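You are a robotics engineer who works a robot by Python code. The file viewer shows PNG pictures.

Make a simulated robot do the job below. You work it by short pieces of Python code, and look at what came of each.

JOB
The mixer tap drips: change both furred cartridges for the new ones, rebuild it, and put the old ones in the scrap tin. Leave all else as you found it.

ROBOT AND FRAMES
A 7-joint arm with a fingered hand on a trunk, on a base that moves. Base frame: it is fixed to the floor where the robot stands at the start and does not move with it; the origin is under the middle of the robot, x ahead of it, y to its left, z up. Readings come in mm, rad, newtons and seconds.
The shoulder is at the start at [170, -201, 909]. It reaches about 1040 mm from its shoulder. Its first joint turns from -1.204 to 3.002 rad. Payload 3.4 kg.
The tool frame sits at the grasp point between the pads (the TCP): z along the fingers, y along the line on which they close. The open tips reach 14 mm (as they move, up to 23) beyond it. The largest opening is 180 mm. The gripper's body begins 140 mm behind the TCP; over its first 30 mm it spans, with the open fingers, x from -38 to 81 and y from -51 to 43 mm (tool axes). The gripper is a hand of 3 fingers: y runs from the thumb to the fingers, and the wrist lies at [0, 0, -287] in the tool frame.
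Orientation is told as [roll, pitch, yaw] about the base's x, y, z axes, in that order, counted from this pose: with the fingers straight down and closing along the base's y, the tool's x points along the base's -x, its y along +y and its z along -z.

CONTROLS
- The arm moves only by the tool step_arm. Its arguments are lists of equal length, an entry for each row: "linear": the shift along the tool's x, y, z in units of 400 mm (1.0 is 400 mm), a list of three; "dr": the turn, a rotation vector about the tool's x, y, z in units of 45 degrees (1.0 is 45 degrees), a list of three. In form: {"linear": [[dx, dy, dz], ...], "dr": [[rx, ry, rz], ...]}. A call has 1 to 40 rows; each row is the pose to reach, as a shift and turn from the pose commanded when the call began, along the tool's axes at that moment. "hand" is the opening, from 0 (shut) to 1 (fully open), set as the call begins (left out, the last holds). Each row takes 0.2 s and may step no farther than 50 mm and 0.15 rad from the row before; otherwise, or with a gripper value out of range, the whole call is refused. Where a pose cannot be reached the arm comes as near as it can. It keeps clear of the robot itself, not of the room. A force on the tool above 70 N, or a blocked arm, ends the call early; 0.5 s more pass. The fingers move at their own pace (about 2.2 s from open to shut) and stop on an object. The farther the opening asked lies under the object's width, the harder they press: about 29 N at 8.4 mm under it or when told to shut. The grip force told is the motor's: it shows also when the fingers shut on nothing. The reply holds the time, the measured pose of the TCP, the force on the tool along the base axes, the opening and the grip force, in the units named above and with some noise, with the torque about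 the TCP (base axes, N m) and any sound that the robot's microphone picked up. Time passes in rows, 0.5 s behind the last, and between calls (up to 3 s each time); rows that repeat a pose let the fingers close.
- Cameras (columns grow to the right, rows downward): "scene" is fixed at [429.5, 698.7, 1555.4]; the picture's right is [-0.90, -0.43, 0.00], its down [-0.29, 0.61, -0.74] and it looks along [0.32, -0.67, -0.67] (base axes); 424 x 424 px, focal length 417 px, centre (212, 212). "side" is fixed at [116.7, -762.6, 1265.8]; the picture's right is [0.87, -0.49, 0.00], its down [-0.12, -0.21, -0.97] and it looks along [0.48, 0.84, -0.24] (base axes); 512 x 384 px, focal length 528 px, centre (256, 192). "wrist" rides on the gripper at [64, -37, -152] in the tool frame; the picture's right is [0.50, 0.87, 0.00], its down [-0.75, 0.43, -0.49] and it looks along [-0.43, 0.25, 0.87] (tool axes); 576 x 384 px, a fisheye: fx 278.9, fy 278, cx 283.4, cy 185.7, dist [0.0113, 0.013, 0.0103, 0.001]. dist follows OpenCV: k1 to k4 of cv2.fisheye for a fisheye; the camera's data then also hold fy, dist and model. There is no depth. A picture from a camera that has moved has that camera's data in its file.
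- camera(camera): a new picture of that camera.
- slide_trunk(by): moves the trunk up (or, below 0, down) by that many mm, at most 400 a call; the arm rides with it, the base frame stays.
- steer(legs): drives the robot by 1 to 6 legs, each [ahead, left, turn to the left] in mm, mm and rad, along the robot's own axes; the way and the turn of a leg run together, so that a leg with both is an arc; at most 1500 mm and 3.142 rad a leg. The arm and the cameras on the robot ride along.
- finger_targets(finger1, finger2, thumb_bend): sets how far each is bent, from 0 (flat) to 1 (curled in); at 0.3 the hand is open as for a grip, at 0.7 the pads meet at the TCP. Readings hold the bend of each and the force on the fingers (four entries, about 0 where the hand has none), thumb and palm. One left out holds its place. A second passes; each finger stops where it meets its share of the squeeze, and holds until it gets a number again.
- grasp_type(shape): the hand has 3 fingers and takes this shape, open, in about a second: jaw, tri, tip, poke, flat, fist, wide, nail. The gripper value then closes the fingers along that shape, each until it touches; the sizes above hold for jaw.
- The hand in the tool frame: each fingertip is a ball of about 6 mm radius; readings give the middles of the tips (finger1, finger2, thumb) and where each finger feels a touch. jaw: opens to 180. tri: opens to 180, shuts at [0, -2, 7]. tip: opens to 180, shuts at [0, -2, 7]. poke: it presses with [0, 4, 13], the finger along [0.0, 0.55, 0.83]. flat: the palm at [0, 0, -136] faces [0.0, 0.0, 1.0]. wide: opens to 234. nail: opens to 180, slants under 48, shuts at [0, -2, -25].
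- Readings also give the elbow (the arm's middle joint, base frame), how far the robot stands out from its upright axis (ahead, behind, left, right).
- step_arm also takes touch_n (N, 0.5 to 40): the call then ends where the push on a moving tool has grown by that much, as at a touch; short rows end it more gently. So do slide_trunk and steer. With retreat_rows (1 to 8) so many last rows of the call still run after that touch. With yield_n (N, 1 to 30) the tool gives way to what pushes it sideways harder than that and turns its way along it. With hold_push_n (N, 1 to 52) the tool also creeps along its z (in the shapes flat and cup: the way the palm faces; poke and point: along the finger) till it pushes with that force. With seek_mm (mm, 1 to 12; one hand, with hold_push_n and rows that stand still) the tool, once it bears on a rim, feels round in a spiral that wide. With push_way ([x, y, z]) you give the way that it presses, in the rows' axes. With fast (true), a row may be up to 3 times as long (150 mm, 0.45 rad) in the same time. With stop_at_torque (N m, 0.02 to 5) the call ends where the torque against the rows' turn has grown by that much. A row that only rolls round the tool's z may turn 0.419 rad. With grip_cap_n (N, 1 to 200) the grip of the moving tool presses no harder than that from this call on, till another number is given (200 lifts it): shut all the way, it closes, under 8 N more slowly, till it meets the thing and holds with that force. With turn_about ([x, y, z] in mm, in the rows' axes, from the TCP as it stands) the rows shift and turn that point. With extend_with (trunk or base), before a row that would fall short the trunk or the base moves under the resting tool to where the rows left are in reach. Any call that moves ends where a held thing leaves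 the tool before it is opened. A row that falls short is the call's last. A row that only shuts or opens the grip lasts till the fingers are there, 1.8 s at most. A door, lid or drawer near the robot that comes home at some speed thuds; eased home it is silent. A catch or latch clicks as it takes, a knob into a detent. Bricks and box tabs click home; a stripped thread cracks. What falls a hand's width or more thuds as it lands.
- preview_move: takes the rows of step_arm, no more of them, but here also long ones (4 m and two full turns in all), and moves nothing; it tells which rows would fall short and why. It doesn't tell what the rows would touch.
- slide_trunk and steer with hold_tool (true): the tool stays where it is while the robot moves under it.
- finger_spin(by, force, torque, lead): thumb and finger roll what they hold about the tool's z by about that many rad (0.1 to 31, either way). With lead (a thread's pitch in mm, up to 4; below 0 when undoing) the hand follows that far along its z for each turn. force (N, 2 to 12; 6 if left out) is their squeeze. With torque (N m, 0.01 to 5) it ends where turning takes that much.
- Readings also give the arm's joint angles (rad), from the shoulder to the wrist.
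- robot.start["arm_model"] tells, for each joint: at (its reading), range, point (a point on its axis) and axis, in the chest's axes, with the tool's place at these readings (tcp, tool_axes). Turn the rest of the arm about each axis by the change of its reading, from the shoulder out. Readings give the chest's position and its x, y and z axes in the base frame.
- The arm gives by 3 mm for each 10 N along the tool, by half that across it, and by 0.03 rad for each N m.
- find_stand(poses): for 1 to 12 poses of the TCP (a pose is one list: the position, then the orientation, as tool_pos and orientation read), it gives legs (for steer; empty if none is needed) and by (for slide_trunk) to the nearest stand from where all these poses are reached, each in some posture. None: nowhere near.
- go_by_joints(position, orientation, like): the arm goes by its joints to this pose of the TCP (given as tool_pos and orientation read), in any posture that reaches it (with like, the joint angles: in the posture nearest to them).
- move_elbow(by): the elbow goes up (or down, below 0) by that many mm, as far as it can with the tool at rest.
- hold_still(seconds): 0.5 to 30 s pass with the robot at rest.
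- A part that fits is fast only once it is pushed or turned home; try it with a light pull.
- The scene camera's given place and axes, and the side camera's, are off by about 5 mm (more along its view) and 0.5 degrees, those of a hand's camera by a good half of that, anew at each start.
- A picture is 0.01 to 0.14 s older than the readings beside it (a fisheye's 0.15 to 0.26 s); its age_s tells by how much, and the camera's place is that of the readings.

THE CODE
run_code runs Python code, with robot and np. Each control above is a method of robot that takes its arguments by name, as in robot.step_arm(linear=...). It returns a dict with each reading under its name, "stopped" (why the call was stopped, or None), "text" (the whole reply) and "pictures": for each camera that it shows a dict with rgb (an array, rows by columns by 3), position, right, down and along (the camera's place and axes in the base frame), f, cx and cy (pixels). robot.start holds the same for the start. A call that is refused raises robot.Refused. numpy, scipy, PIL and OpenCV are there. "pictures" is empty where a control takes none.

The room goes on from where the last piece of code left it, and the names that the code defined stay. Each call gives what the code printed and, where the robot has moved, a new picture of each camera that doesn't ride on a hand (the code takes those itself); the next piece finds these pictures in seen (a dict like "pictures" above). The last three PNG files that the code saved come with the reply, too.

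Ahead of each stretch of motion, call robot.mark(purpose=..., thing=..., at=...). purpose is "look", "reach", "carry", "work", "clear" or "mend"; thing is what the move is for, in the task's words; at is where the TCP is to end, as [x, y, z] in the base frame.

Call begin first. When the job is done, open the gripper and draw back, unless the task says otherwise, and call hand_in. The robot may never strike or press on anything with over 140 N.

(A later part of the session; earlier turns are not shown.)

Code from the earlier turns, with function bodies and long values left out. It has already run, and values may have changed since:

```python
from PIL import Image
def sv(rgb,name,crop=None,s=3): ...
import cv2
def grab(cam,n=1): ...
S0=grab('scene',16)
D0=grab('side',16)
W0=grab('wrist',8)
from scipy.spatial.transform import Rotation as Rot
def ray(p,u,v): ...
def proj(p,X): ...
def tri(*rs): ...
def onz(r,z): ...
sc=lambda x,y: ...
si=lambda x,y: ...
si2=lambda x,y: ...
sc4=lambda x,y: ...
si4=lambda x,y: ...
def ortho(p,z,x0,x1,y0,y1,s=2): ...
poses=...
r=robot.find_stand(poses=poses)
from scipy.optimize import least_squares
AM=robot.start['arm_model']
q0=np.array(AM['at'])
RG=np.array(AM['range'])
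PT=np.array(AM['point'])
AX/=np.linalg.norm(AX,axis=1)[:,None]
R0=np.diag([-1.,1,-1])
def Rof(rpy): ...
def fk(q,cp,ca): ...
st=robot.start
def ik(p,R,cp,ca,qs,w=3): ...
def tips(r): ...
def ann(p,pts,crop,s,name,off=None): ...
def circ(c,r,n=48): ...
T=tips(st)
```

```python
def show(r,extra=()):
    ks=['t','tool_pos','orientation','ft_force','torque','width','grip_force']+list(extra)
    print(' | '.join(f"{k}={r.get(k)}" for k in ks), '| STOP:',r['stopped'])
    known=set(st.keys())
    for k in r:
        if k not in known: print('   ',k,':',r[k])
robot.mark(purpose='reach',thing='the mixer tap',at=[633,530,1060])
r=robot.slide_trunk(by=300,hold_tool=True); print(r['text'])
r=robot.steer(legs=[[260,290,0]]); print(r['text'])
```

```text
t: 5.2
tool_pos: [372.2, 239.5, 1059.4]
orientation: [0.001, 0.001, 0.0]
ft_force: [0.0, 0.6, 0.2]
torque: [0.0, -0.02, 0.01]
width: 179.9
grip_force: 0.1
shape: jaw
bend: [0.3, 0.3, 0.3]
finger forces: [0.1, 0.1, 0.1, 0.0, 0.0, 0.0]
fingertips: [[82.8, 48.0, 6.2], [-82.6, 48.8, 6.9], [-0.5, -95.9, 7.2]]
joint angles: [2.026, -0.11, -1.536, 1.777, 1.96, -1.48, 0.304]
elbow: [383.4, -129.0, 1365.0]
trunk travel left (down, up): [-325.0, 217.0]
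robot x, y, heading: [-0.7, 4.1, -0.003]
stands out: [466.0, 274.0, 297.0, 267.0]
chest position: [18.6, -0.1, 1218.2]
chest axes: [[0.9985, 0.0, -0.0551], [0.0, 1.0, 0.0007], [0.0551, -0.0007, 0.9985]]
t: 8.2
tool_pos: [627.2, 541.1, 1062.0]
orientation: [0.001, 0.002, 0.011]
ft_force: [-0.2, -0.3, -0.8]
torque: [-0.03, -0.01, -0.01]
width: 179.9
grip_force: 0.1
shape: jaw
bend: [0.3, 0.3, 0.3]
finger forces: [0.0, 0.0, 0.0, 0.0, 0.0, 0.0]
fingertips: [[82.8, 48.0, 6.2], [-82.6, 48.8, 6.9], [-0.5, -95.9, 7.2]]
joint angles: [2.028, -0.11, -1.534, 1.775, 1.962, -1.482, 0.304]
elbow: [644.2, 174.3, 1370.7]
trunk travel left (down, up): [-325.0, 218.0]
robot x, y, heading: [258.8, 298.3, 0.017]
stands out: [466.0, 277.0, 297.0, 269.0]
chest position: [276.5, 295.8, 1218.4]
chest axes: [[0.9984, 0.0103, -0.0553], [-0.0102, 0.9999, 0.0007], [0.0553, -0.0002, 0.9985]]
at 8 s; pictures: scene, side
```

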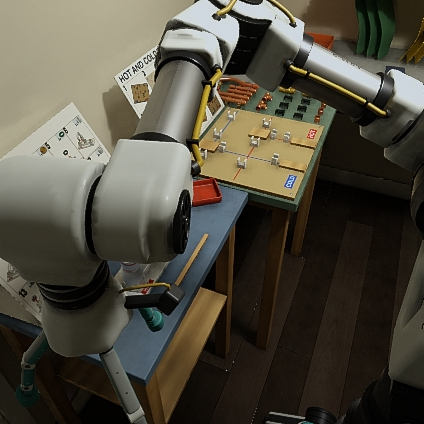

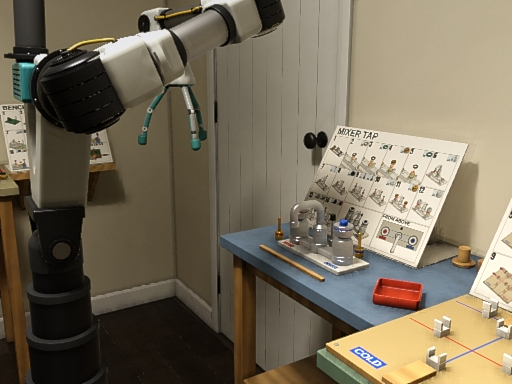

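```python
LAST=r; CMD=[np.array(r['tool_pos'],float),Rof(r['orientation'])]
cp=np.array(r['chest position']); ca=r['chest axes']; q=np.array(r['joint angles'])
for ps in poses:
    q,e=ik(np.array(ps[:3]),Rof(ps[3:]),cp,ca,q); print('  ',ps,q,round(e,1),'marg',np.min(np.minimum(q-RG[:,0],RG[:,1]-q)).round(2))
D=np.pi/180
def Ry(yaw): return Rof([0,0,yaw*D])
def rows_for(ps,Rs,base=None):
    p0,Rb=base or CMD
    return dict(linear=[list(map(float,Rb.T@(p-p0)/400)) for p in ps],dr=[list(map(float,Rot.from_matrix(Rb.T@R).as_rotvec()/(np.pi/4))) for R in Rs])
def path(wps,R1=None,v=36,w=0.12,rad=35,vend=None,vstart=None,rspan=(0,1)):
    p0,Rb=CMD
    if R1 is None: R1=Rb
    W=[p0]+[np.array(x,float) for x in wps]; pts=[W[0]]
    for i in range(1,len(W)-1):
        a,b,c=W[i-1],W[i],W[i+1]; la,lc=np.linalg.norm(b-a),np.linalg.norm(c-b)
        if la<1e-6 or lc<1e-6: continue
        A=b+(a-b)/la*min(rad,la/2); C=b+(c-b)/lc*min(rad,lc/2)
        for t in np.linspace(0,1,12): pts.append((1-t)**2*A+2*t*(1-t)*b+t*t*C)
    pts.append(W[-1]); pts=np.array(pts); s=np.r_[0,np.cumsum(np.linalg.norm(np.diff(pts,axis=0),axis=1))]; L=s[-1]
    rv=Rot.from_matrix(Rb.T@R1).as_rotvec(); ang=np.linalg.norm(rv)
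    vs=vstart or v/3; ve=vend or v/4
    if L<1e-3: fr=np.linspace(0,1,max(2,int(np.ceil(ang/w))+1))[1:]
    else:
        if ang>1e-3: v=min(v,w*L*(rspan[1]-rspan[0])/ang)
        g=np.linspace(0,L,400); acc=9.0
        vel=np.minimum(v,np.minimum(np.sqrt(vs**2+2*acc*g),np.sqrt(ve**2+2*acc*0.7*(L-g))))
        tt=np.r_[0,np.cumsum(np.diff(g)/vel[1:])]; n=int(np.ceil(tt[-1])); fr=np.interp(np.linspace(0,tt[-1],n+1)[1:],tt,g)/L
    ps=[np.array([np.interp(f*L,s,pts[:,k]) for k in range(3)]) for f in fr]
    Rs=[Rb@Rot.from_rotvec(rv*np.clip((f-rspan[0])/(rspan[1]-rspan[0]),0,1)).as_matrix() for f in fr]
    return ps,Rs
def run(ps,Rs,quiet=False,**kw):
    global LAST,CMD
    kw={k:x for k,x in kw.items() if x is not None}
    r=robot.step_arm(**rows_for(ps,Rs),**kw); LAST=r
    if r['stopped'] is None and not any(k in kw for k in('hold_push_n','yield_n')): CMD=[ps[-1],Rs[-1]]
    else: CMD=[np.array(r['tool_pos'],float),Rof(r['orientation'])]
    if not quiet: show(r)
    return r
def move(wps,R1=None,hand=None,hold=0,v=36,w=0.12,rad=35,vend=None,vstart=None,rspan=(0,1),**kw):
    ps,Rs=path(wps,R1,v,w,rad,vend,vstart,rspan); ps+= [ps[-1]]*hold; Rs+=[Rs[-1]]*hold
    return run(ps,Rs,hand=hand,**kw)
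ps,Rs=path([[835,260,1030]],Ry(-35)); print(len(ps))
print(robot.preview_move(**rows_for(ps,Rs))['text'])
```

```text
[824, 252, 1050, 0, 0, -1.05] [ 1.99  0.5  -1.72  1.79  1.89 -1.53  0.75] 0.0 marg 0.47
   [824, 252, 860, 0, 0, -1.05] [ 1.61  0.52 -1.73  1.83  1.51 -1.41  0.81] 0.0 marg 0.6
   [830, 102, 1050, 0, 0, 0] [ 2.01  0.8  -1.75  1.85  1.85 -1.59 -0.53] 0.0 marg 0.41
   [830, 102, 860, 0, 0, 0] [ 1.57  0.83 -1.68  1.9   1.49 -1.44 -0.48] 0.0 marg 0.57
   [820, -80, 850, 0, 0, 0] [ 1.45  1.12 -1.56  1.82  1.46 -1.45 -0.86] 0.0 marg 0.56
   [906, 135, 860, 0, 0, 0] [ 1.57  0.62 -1.68  1.58  1.53 -1.44 -0.6 ] 0.0 marg 0.57
   [880, 420, 830, 0, 0, -1.05] [ 1.51  0.04 -1.68  1.27  1.49 -1.43  0.73] 0.0 marg 0.44
   [740, 420, 830, 0, 0, -1.05] [ 1.56  0.17 -1.77  1.82  1.46 -1.39  1.15] 0.0 marg 0.58
   [900, -30, 830, 0, 0, 0] [ 1.46  0.87 -1.59  1.53  1.47 -1.42 -0.89] 0.0 marg 0.58
   [900, 200, 1100, 0, -0.5, -0.5] [ 2.1   0.51 -1.85  1.93  1.47 -1.55  0.32] 0.0 marg 0.46
13
every row is in reach
fingertips at the last pose, as now bent (base frame): [[794.0, 347.0, 1022.0], [930.0, 252.0, 1022.0], [780.0, 182.0, 1022.0]]
at 8 s; pictures: scene, side
```

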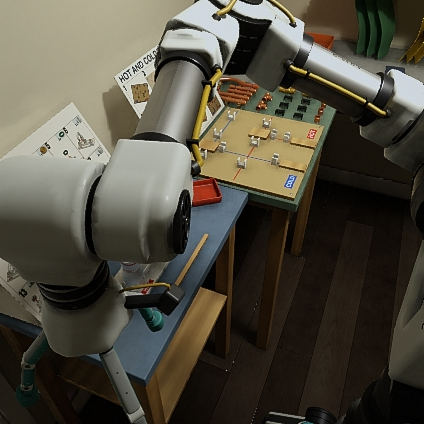

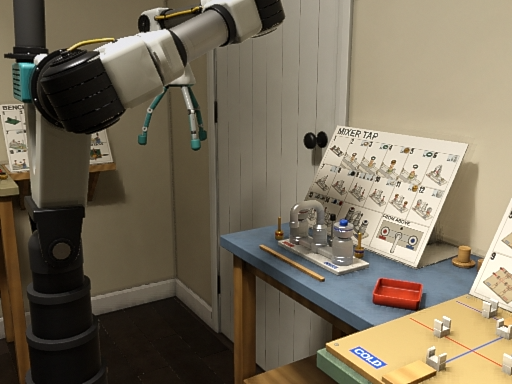

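```python
robot.mark(purpose='reach',thing='red cap of the hot handle',at=[835,275,1020])
r=robot.grasp_type(shape='tip'); show(r,['fingertips'])
r=move([[835,275,1020]],Ry(-40)); print(r['text']); print(r['pictures'].keys())
W1=grab('wrist',16)
def svr(p,name,crop=None,s=2,rot=True):
    im=Image.fromarray(np.clip(p['rgb'],0,255).astype(np.uint8))
    if crop: im=im.crop(crop)
    im=im.resize((int(im.width*s),int(im.height*s)),Image.LANCZOS)
    if rot: im=im.rotate(180)
    im.save(name)
svr(W1,'w.png',s=2.5)
```

```text
t=9.1 | tool_pos=[627.6, 540.8, 1062.0] | orientation=[0.003, 0.002, 0.009] | ft_force=[-0.4, 0.8, -0.3] | torque=[-0.01, -0.02, -0.05] | width=179.9 | grip_force=0.0 | fingertips=[[82.8, 48.0, 6.2], [-82.6, 48.8, 6.9], [-0.5, -95.9, 7.2]] | STOP: None
t=12.6 | tool_pos=[834.7, 276.7, 1019.3] | orientation=[0.003, -0.004, -0.695] | ft_force=[0.0, -1.0, 0.6] | torque=[-0.02, -0.02, -0.01] | width=179.9 | grip_force=0.0 | STOP: None
    joints allow a turn about the tool's z of : [2.967, -3.316]
t: 12.6
tool_pos: [834.7, 276.7, 1019.3]
orientation: [0.003, -0.004, -0.695]
ft_force: [0.0, -1.0, 0.6]
torque: [-0.02, -0.02, -0.01]
width: 179.9
grip_force: 0.0
shape: tip
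bend: [0.3, 0.3, 0.3]
finger forces: [0.0, 0.1, 0.0, 0.0, 0.0, 0.0]
fingertips: [[82.8, 48.0, 6.2], [-82.6, 48.8, 6.9], [-0.5, -95.9, 7.2]]
joint angles: [1.96, 0.438, -1.756, 1.772, 1.855, -1.477, 0.428]
elbow: [640.3, -35.2, 1334.2]
joints allow a turn about the tool's z of: [2.967, -3.316]
trunk travel left (down, up): [-325.0, 218.0]
robot x, y, heading: [258.8, 298.1, 0.017]
stands out: [679.0, 276.0, 269.0, 409.0]
chest position: [278.4, 293.6, 1220.3]
chest axes: [[0.9984, 0.0103, -0.0552], [-0.0102, 0.9999, 0.0029], [0.0552, -0.0024, 0.9985]]
dict_keys([])
at 13 s; pictures: scene, side, w.png
```

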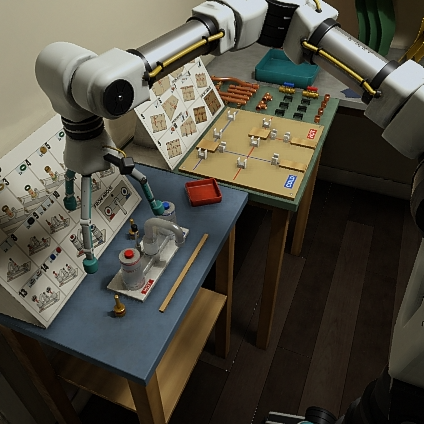

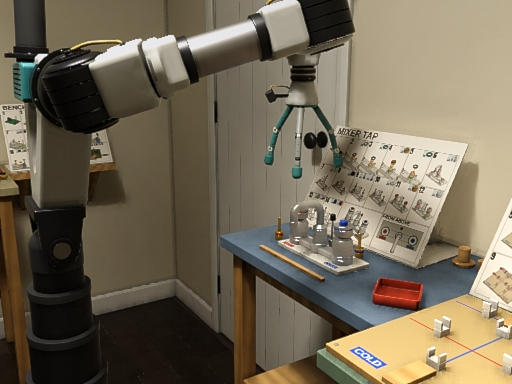

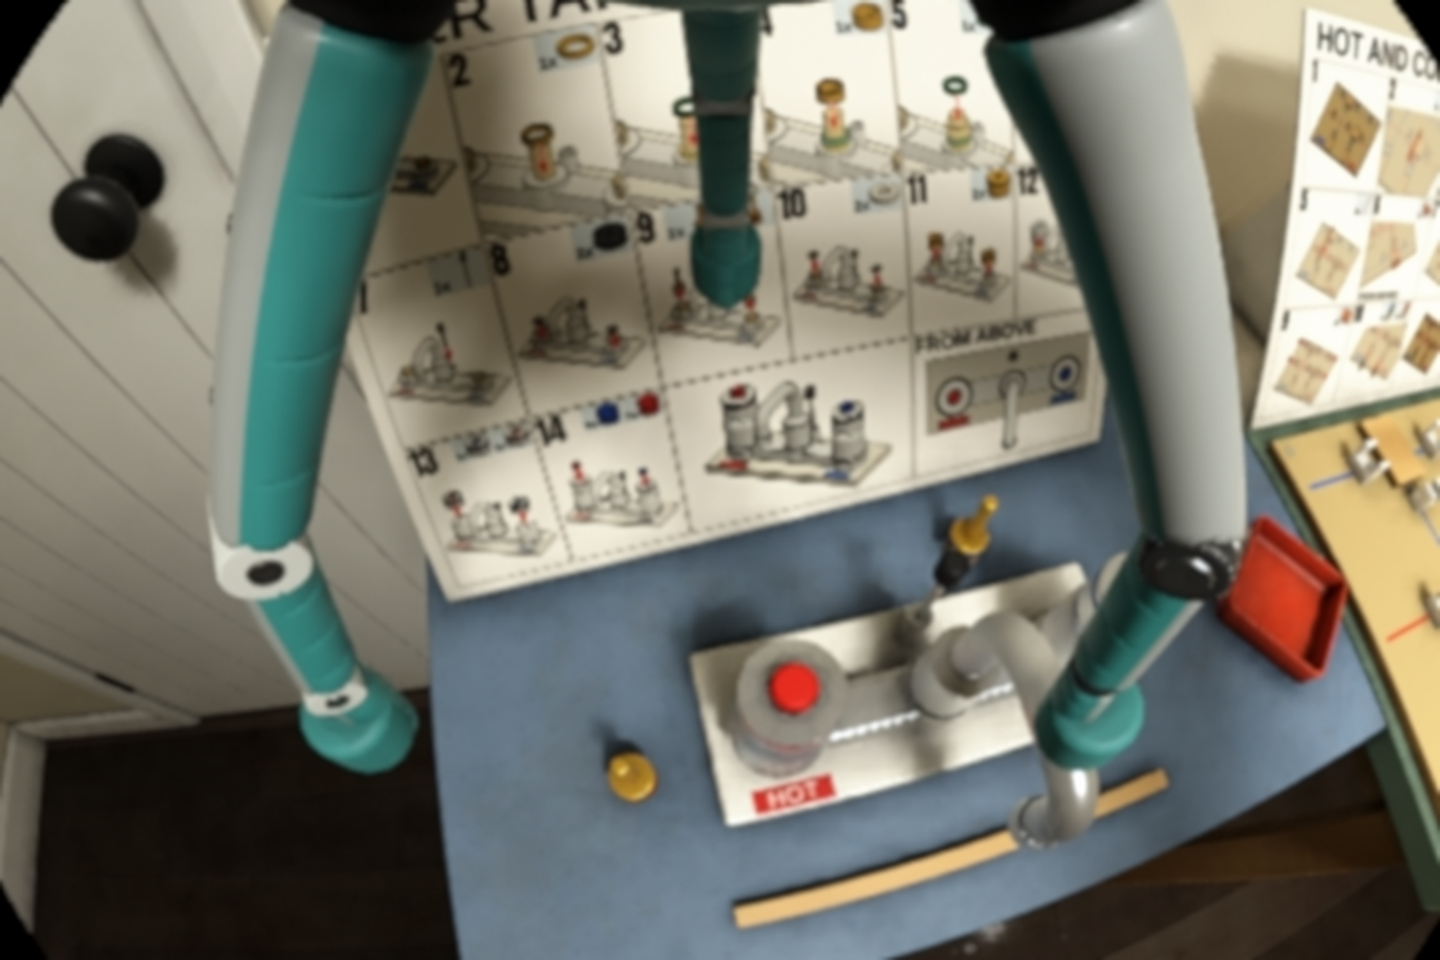

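```python
from scipy.ndimage import gaussian_filter
def sharp(p,sig=1.0,it=25):
    I=np.clip(p['rgb'],1,255).astype(float); E=I.copy(); g=lambda a: gaussian_filter(a,(sig,sig,0))
    for i in range(it): E*=g(I/g(E))
    o=dict(p); o['rgb']=np.clip(E,0,255); return o
W1s=sharp(W1)
svr(W1s,'a.png',(135,190,330,325),7); svr(W1s,'b.png',(280,140,430,310),7); svr(W1s,'c.png',(150,30,350,200),6)
```

```text
at 13 s; pictures: a.png, b.png, c.png
```

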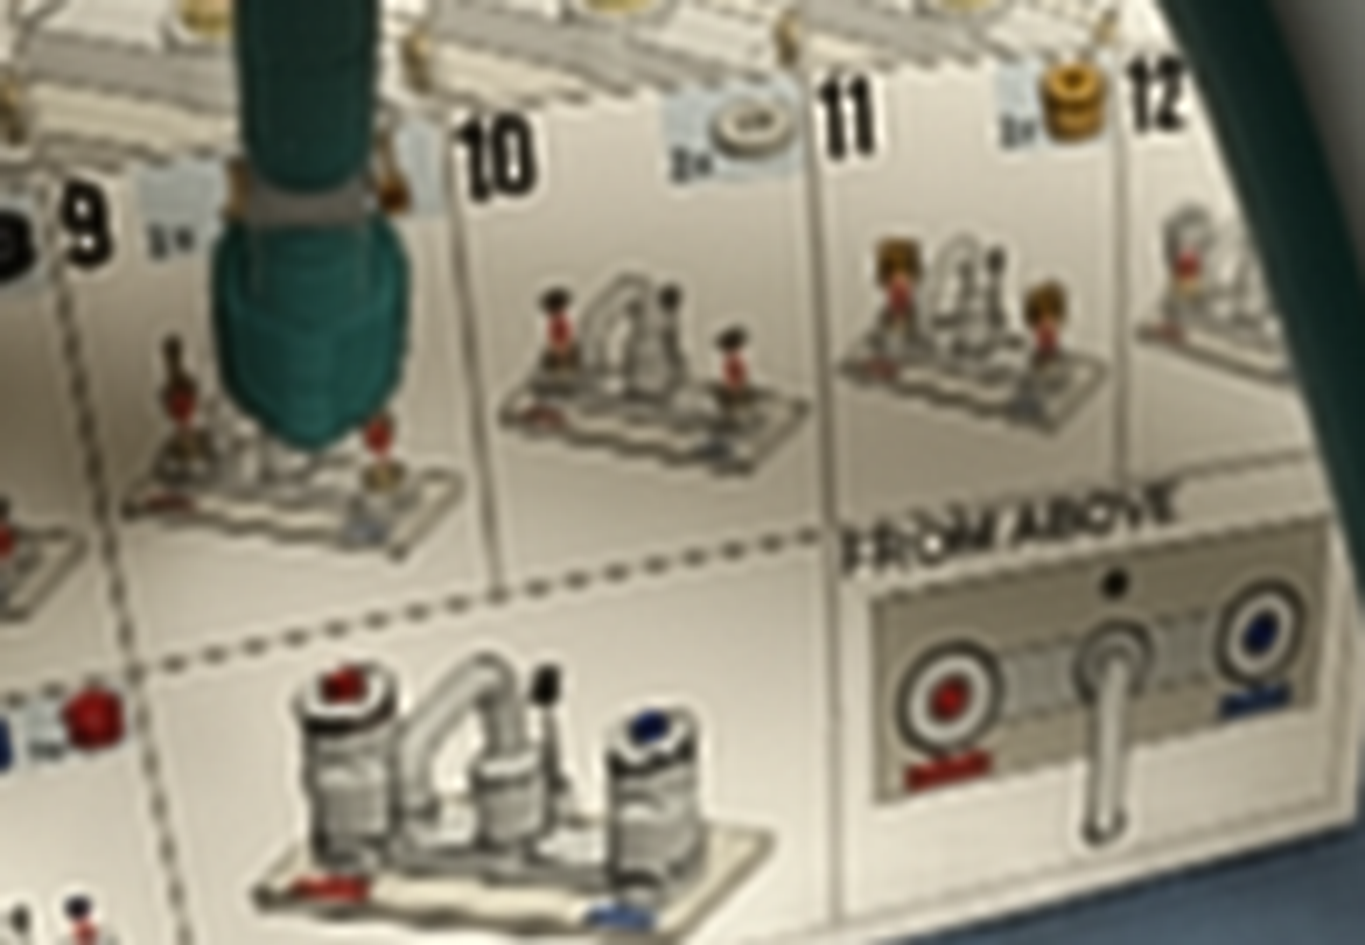

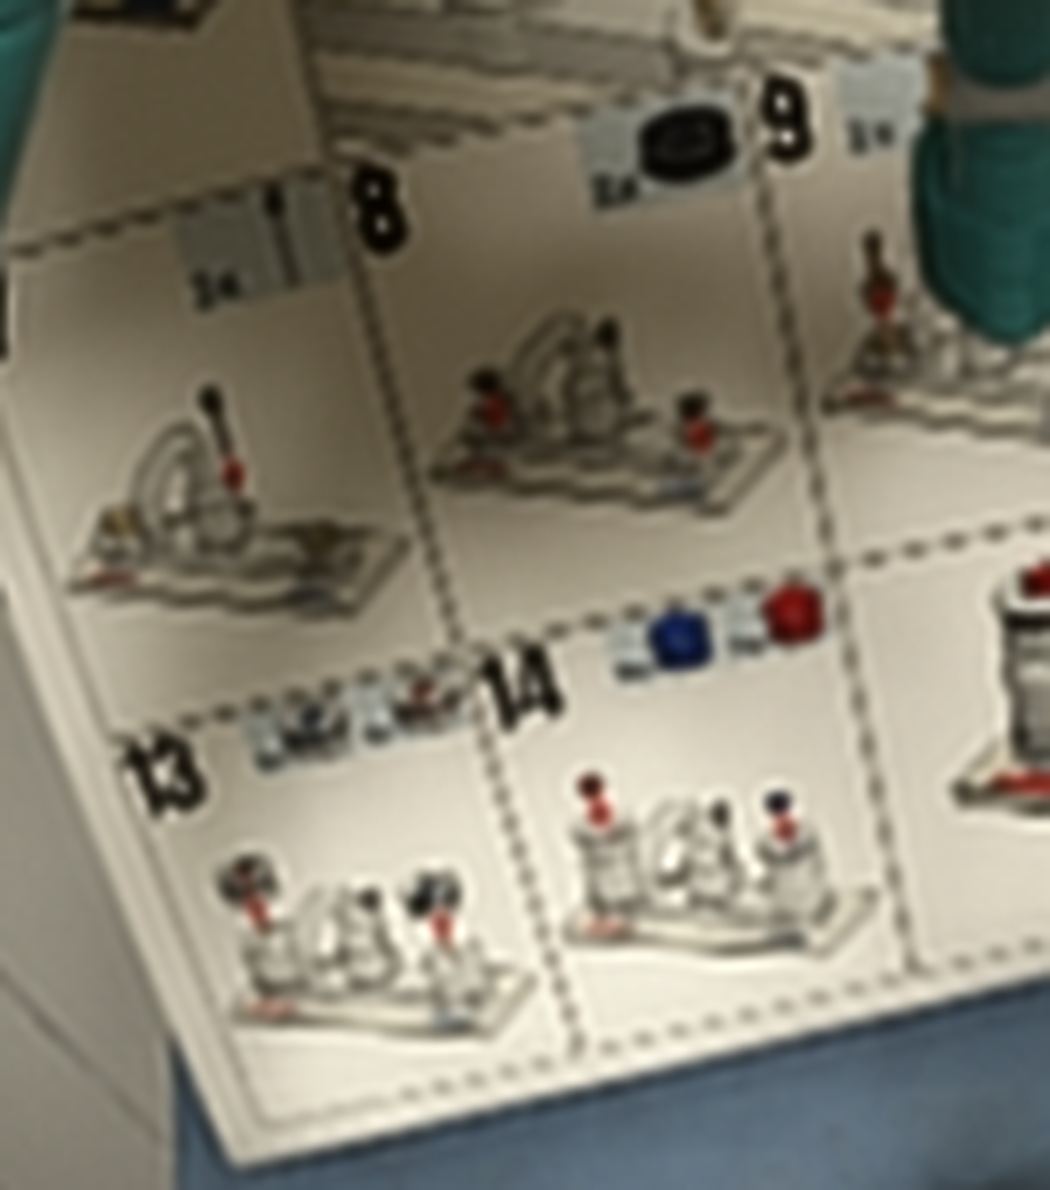

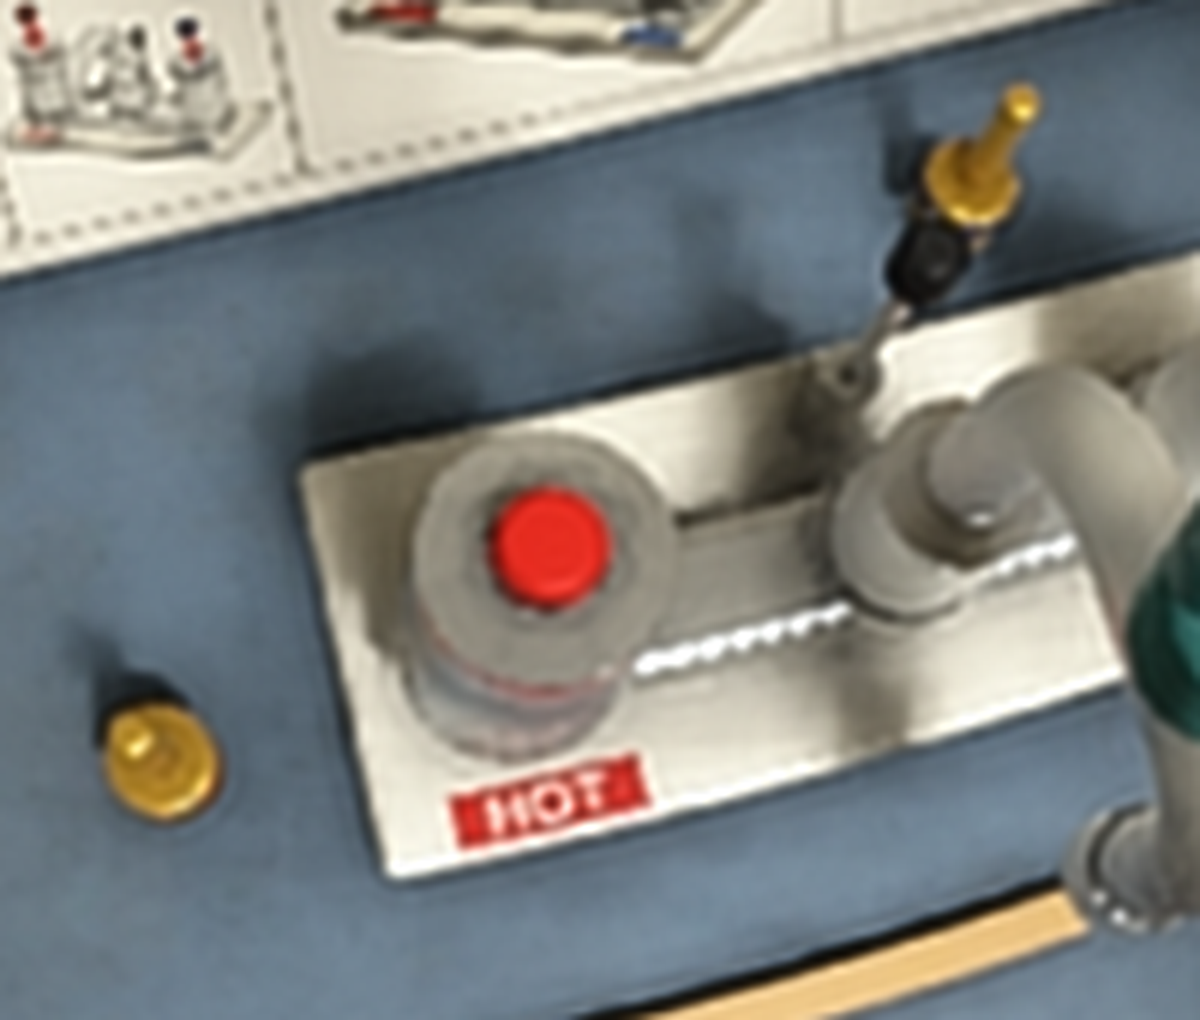

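```python
def wr(p,crop,s): return lambda x,y: ray(p,crop[2]-x/s-0.5,crop[3]-y/s-0.5)
c=wr(W1,(150,30,350,200),6)
print('redcap',*tri(c(550,542),sc(272,580)), onz(c(550,542),931), onz(sc(272,580),931))
print('newhot',*tri(c(137,738),sc(185,882),si(174,290)), onz(c(137,738),881), onz(c(163,758),842))
print('newcold',*tri(c(1020,102),sc(290,348),si(897,433)), onz(c(1020,102),881), onz(c(973,178),842))
print('knob',*tri(c(935,258),sc(310,390),si(657,265)),onz(c(935,258),919))
print('handle',onz(c(545,560),920),onz(c(414,560),920),onz(c(676,560),920))
print('cap dia',onz(c(491,545),930),onz(c(610,545),930))
print('plate',onz(c(302,468),832),onz(c(388,882),832))
S1=grab('scene',4);D1=grab('side',4)
T=tips(LAST); ann(D1,list(T),(250,110,370,200),8,'a.png'); ann(S1,list(T),(50,170,190,290),7,'b.png')
```

```text
redcap [817.94 259.42 929.96] [4.2, 4.2] [814.19 257.22 931.  ] [821.   262.24 931.  ]
newhot [806.84 330.36 881.74] [5.3, 4.7, 1.2] [802.64 327.23 881.  ] [803.77 327.84 842.  ]
newcold [902.45 134.13 879.6 ] [5.8, 4.2, 2.4] [895.62 134.66 881.  ] [897.03 132.43 842.  ]
knob [858.17 180.77 919.33] [6.3, 4.2, 3.1] [851.61 180.86 919.  ]
handle [814.03 257.09 920.  ] [817.65 276.72 920.  ] [810.07 237.29 920.  ]
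cap dia [815.57 265.7  930.  ] [812.26 248.47 930.  ]
plate [861.67 292.04 832.  ] [773.45 289.01 832.  ]
at 13 s; pictures: a.png, b.png
```

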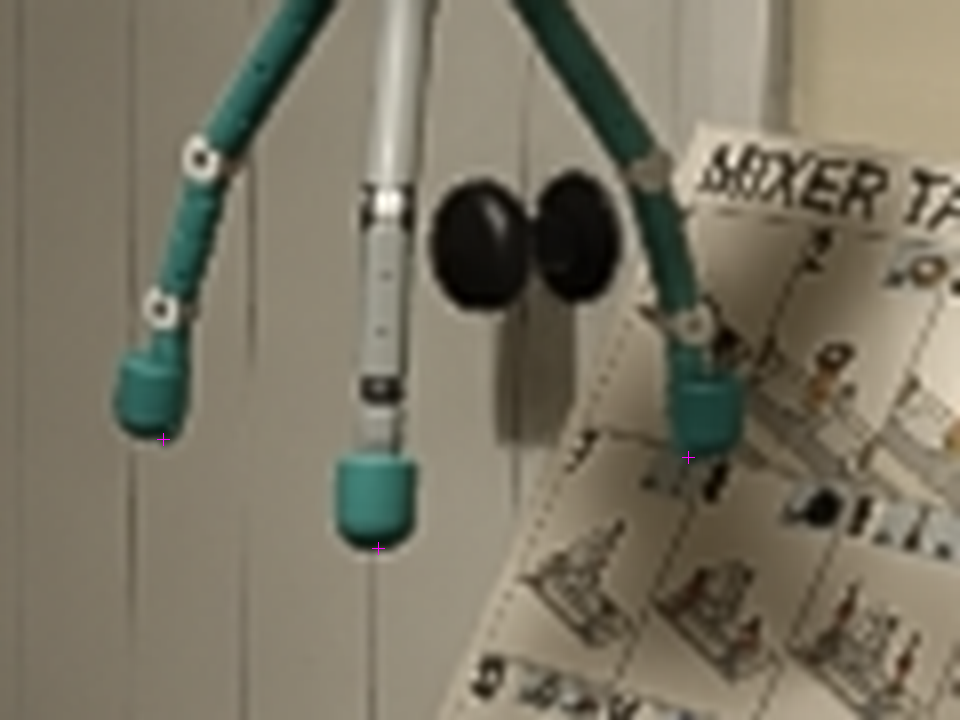

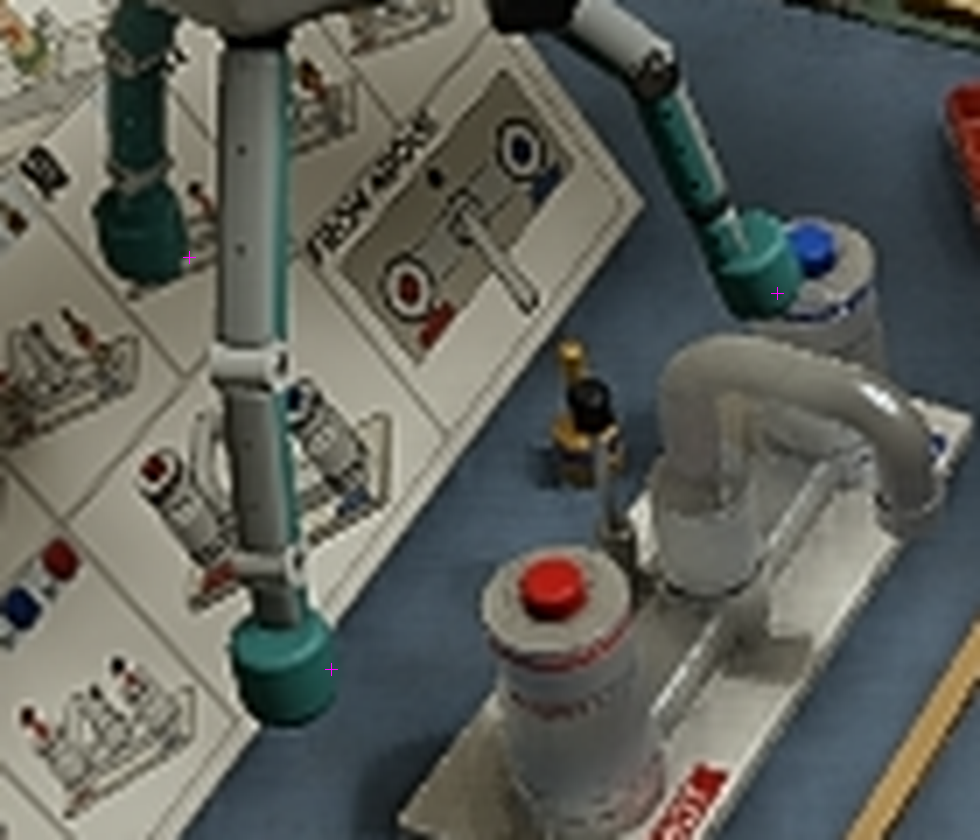

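```python
robot.mark(purpose='reach',thing='red cap of the hot handle',at=[815,258,968])
r=move([[815,258,968]],Ry(-58),hand=32/180,v=7,vstart=4,vend=5); show(r,['fingertips'])
def look(n=12):
    p=grab('wrist',n); del p['all']; p=sharp(p); p['r']=LAST; return p
W2=look(); D2=grab('side',4); S2=grab('scene',4)
svr(W2,'w.png',(170,60,400,300),5)
T=tips(LAST); ann(D2,list(T),(260,130,360,240),9,'a.png'); ann(S2,list(T),(80,170,180,290),8,'b.png')
```

```text
t=15.0 | tool_pos=[815.1, 259.7, 967.4] | orientation=[0.003, 0.005, -1.015] | ft_force=[0.6, 0.5, -0.1] | torque=[0.01, -0.03, -0.04] | width=31.7 | grip_force=0.0 | STOP: None
    joints allow a turn about the tool's z of : [2.269, -3.665]
t=15.0 | tool_pos=[815.1, 259.7, 967.4] | orientation=[0.003, 0.005, -1.015] | ft_force=[0.6, 0.5, -0.1] | torque=[0.01, -0.03, -0.04] | width=31.7 | grip_force=0.0 | fingertips=[[20.4, 11.7, 7.6], [-19.9, 11.5, 6.6], [0.7, -22.2, 6.9]] | STOP: None
    joints allow a turn about the tool's z of : [2.269, -3.665]
at 15 s; pictures: scene, side, w.png, a.png, b.png
```

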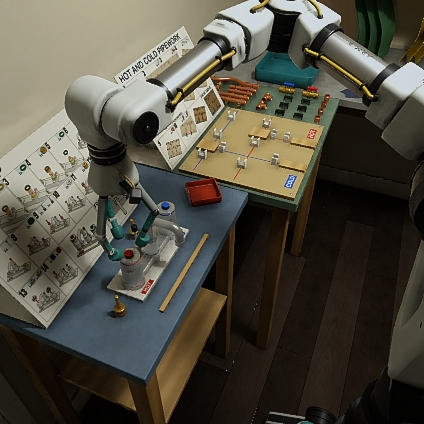

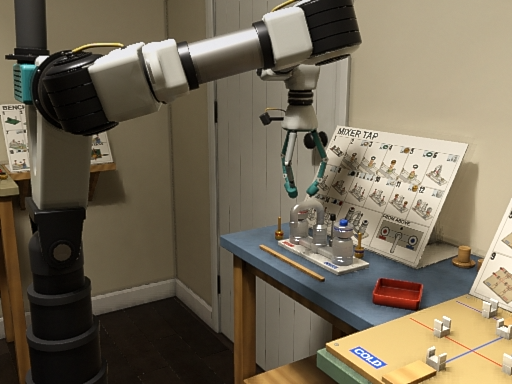

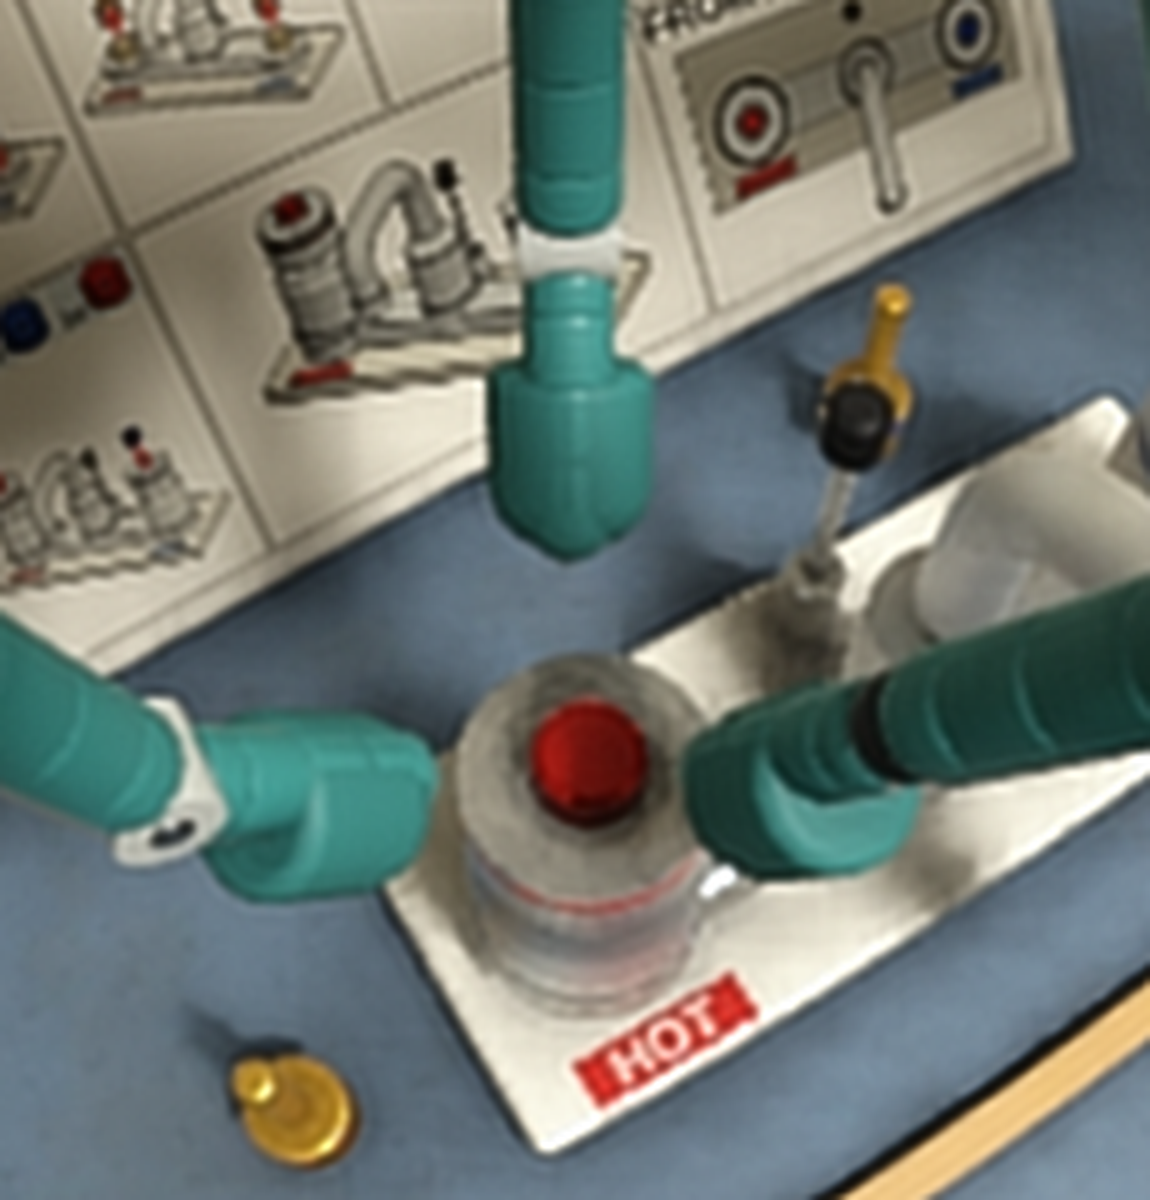

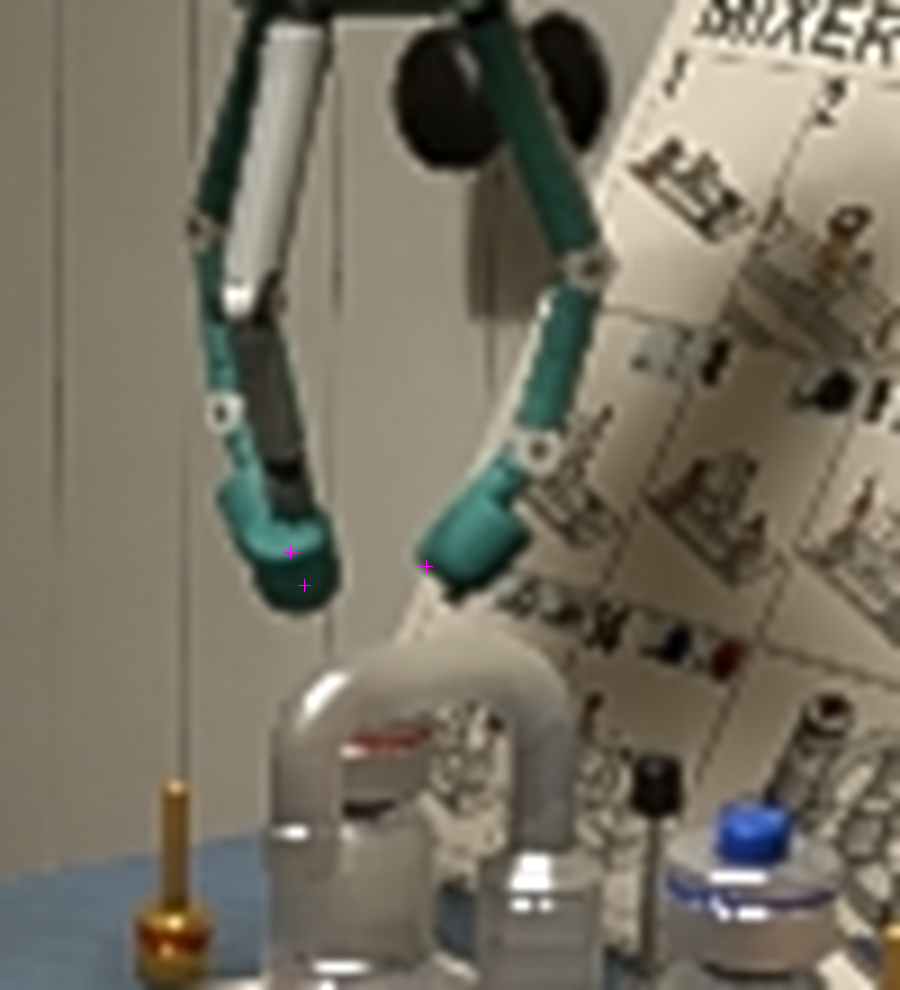

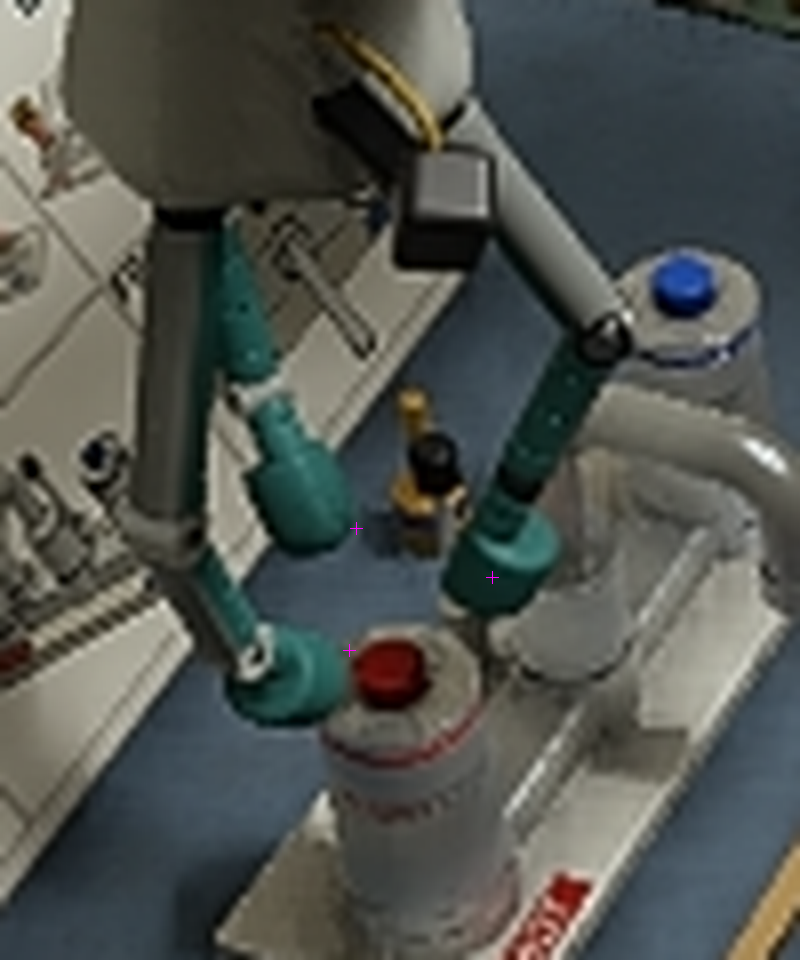

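```python
c2=wr(W2,(170,60,400,300),5)
for n,a,b in [('cap',(550,542),(590,757)),('newhot',(137,738),(254,1080)),('newcold',(1020,102),(892,298)),('knob',(935,258),(858,412)),('plate',(388,882),(545,1154))]:
    print(n,*tri(c(*a),c2(*b)))
print(onz(c2(590,757),930),onz(c2(590,757),926))
def sph(p,X,r):
    d=np.array(X)-p['position']; d/=np.linalg.norm(d); a=np.cross(d,[0.3,0.5,0.1]); a/=np.linalg.norm(a); b=np.cross(d,a)
    t=np.linspace(0,2*np.pi,40)[:,None]; return X+r*(np.cos(t)*a+np.sin(t)*b)
def annw(p,pts,crop,s,name):
    a=ann(p,pts,crop,s,None); Image.fromarray(a).rotate(180).save(name)
T=tips(LAST)
annw(W2,[sph(W2,t,6) for t in T]+[circ([814.5,257.5,930],8.5),circ([814.5,257.5,920],20.5)],(230,90,350,215),9,'a.png')
```

```text
cap [815.63 256.41 924.71] [0.0, 0.0]
newhot [800.09 325.17 897.98] [0.2, 0.2]
newcold [895.97 135.   880.86] [0.5, 0.5]
knob [851.18 182.69 921.54] [0.9, 0.9]
plate [771.89 288.85 868.73] [0.2, 0.2]
[813.79 257.44 930.  ] [815.19 256.69 926.  ]
at 15 s; pictures: a.png
```

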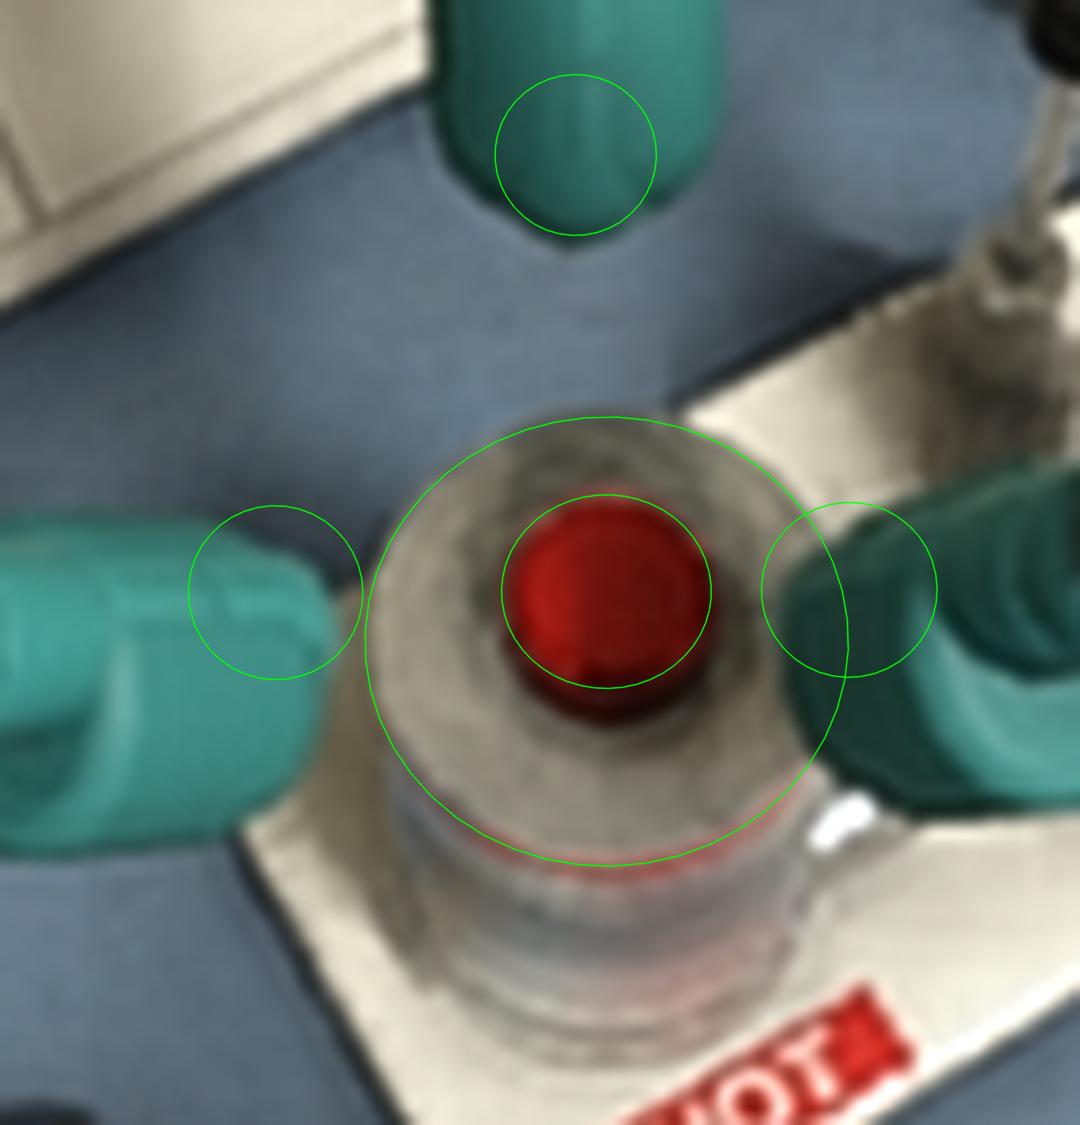

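```python
TRK=[CMD[0].copy()]
def run(ps,Rs,quiet=False,**kw):
    global LAST,CMD
    kw={k:x for k,x in kw.items() if x is not None}
    r=robot.step_arm(**rows_for(ps,Rs),**kw); LAST=r
    m=np.array(r['tool_pos'],float); F=np.array(r['ft_force'])
    free=r['stopped'] is None and not any(k in kw for k in('hold_push_n','yield_n'))
    est=m-(F*np.array([.15,.15,.3]) if np.linalg.norm(F)>3 else 0)
    r['err']=np.round(m-ps[-1],1).tolist()
    CMD=[est,Rs[-1] if (r['stopped'] is None or np.allclose(Rs[-1],CMD[1])) else Rof(r['orientation'])]
    if not quiet: show(r)
    return r
def centre(r):
    T=np.array(r['fingertips']); A=2*(T[1:,:2]-T[0,:2]); b=(T[1:,:2]**2).sum(1)-(T[0,:2]**2).sum()
    c=np.linalg.solve(A,b); rad=np.linalg.norm(T[0,:2]-c); ct=np.r_[c,T[:,2].mean()]
    return np.array(r['tool_pos'])+Rof(r['orientation'])@ct, ct, 2*(rad-6)
def show(r,extra=()):
    c,ct,d=centre(r)
    print(f"t={r['t']} pos={r['tool_pos']} ori={r['orientation']} F={r['ft_force']} Tq={r['torque']} w={r['width']} grip={r['grip_force']} ff={r['finger forces'][:5]} ctr={c.round(1)} ctrT={ct.round(1)} d={d:.1f} STOP:{r['stopped']}")
    known=set(st.keys())|{'joints allow a turn about the tool\'s z of'}
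    ex={k:r[k] for k in r if (k not in known and not k.startswith('joints allow')) or k in extra}
    if ex: print('     ',ex)
def line(z_list,xy=None):
    xy=CMD[0][:2] if xy is None else xy
    return [np.array([xy[0],xy[1],z],float) for z in z_list]
CMD[0]=np.array(LAST['tool_pos'],float)
HOT=np.array([815.0,256.9])
ps=line([962,955,948,943,940,938,936.5,935.5,934.5,933.5,932.5,931.5,930.5,929.5,928.5,927.5,926.5],HOT)
r=run(ps,[CMD[1]]*len(ps),hand=24/180,touch_n=2.5); print(r['text'])
W3=look(); svr(W3,'w.png',(210,110,360,240),7)
D3=grab('side',4); ann(D3,[],(270,170,350,250),10,'a.png')
```

```text
t=18.1 pos=[814.8, 256.7, 933.9] ori=[0.003, 0.003, -1.012] F=[-0.8, 0.3, 0.4] Tq=[-0.01, 0.04, -0.01] w=24.3 grip=0.1 ff=[0.3, 0.5, 0.0, 0.1, 0.1] ctr=[814.7 256.6 926.5] ctrT=[-0.  -0.2  7.4] d=24.9 STOP:stopped in row 12: the force on the tool changed by as much as was asked; the commanded pose now lies on the row's line, as far along as the tool got
      {'touch': [[14.8, 11.4, 15.6], [-15.3, 7.2, 13.7], None], 'stopped in row 12': "the force on the tool changed by as much as was asked; the commanded pose now lies on the row's line, as far along as the tool got", 'err': [-0.2, -0.2, 7.4]}
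t: 18.1
tool_pos: [814.8, 256.7, 933.9]
orientation: [0.003, 0.003, -1.012]
ft_force: [-0.8, 0.3, 0.4]
torque: [-0.01, 0.04, -0.01]
width: 24.3
grip_force: 0.1
shape: tip
bend: [0.65, 0.65, 0.65]
finger forces: [0.3, 0.5, 0.0, 0.1, 0.1, 0.1]
fingertips: [[16.0, 9.0, 7.6], [-16.1, 8.9, 6.6], [0.5, -18.6, 7.9]]
touch: [[14.8, 11.4, 15.6], [-15.3, 7.2, 13.7], -]
joint angles: [1.897, 0.499, -1.88, 1.899, 1.744, -1.328, 0.794]
elbow: [640.7, -56.6, 1302.2]
joints allow a turn about the tool's z of: [2.269, -3.665]
trunk travel left (down, up): [-323.0, 219.0]
robot x, y, heading: [258.8, 298.1, 0.017]
stands out: [621.0, 276.0, 269.0, 436.0]
chest position: [279.1, 293.0, 1215.5]
chest axes: [[0.9983, 0.0103, -0.0567], [-0.0102, 0.9999, 0.0032], [0.0568, -0.0026, 0.9984]]
stopped in row 12: the force on the tool changed by as much as was asked; the commanded pose now lies on the row's line, as far along as the tool got
at 18 s; pictures: scene, side, w.png, a.png
```

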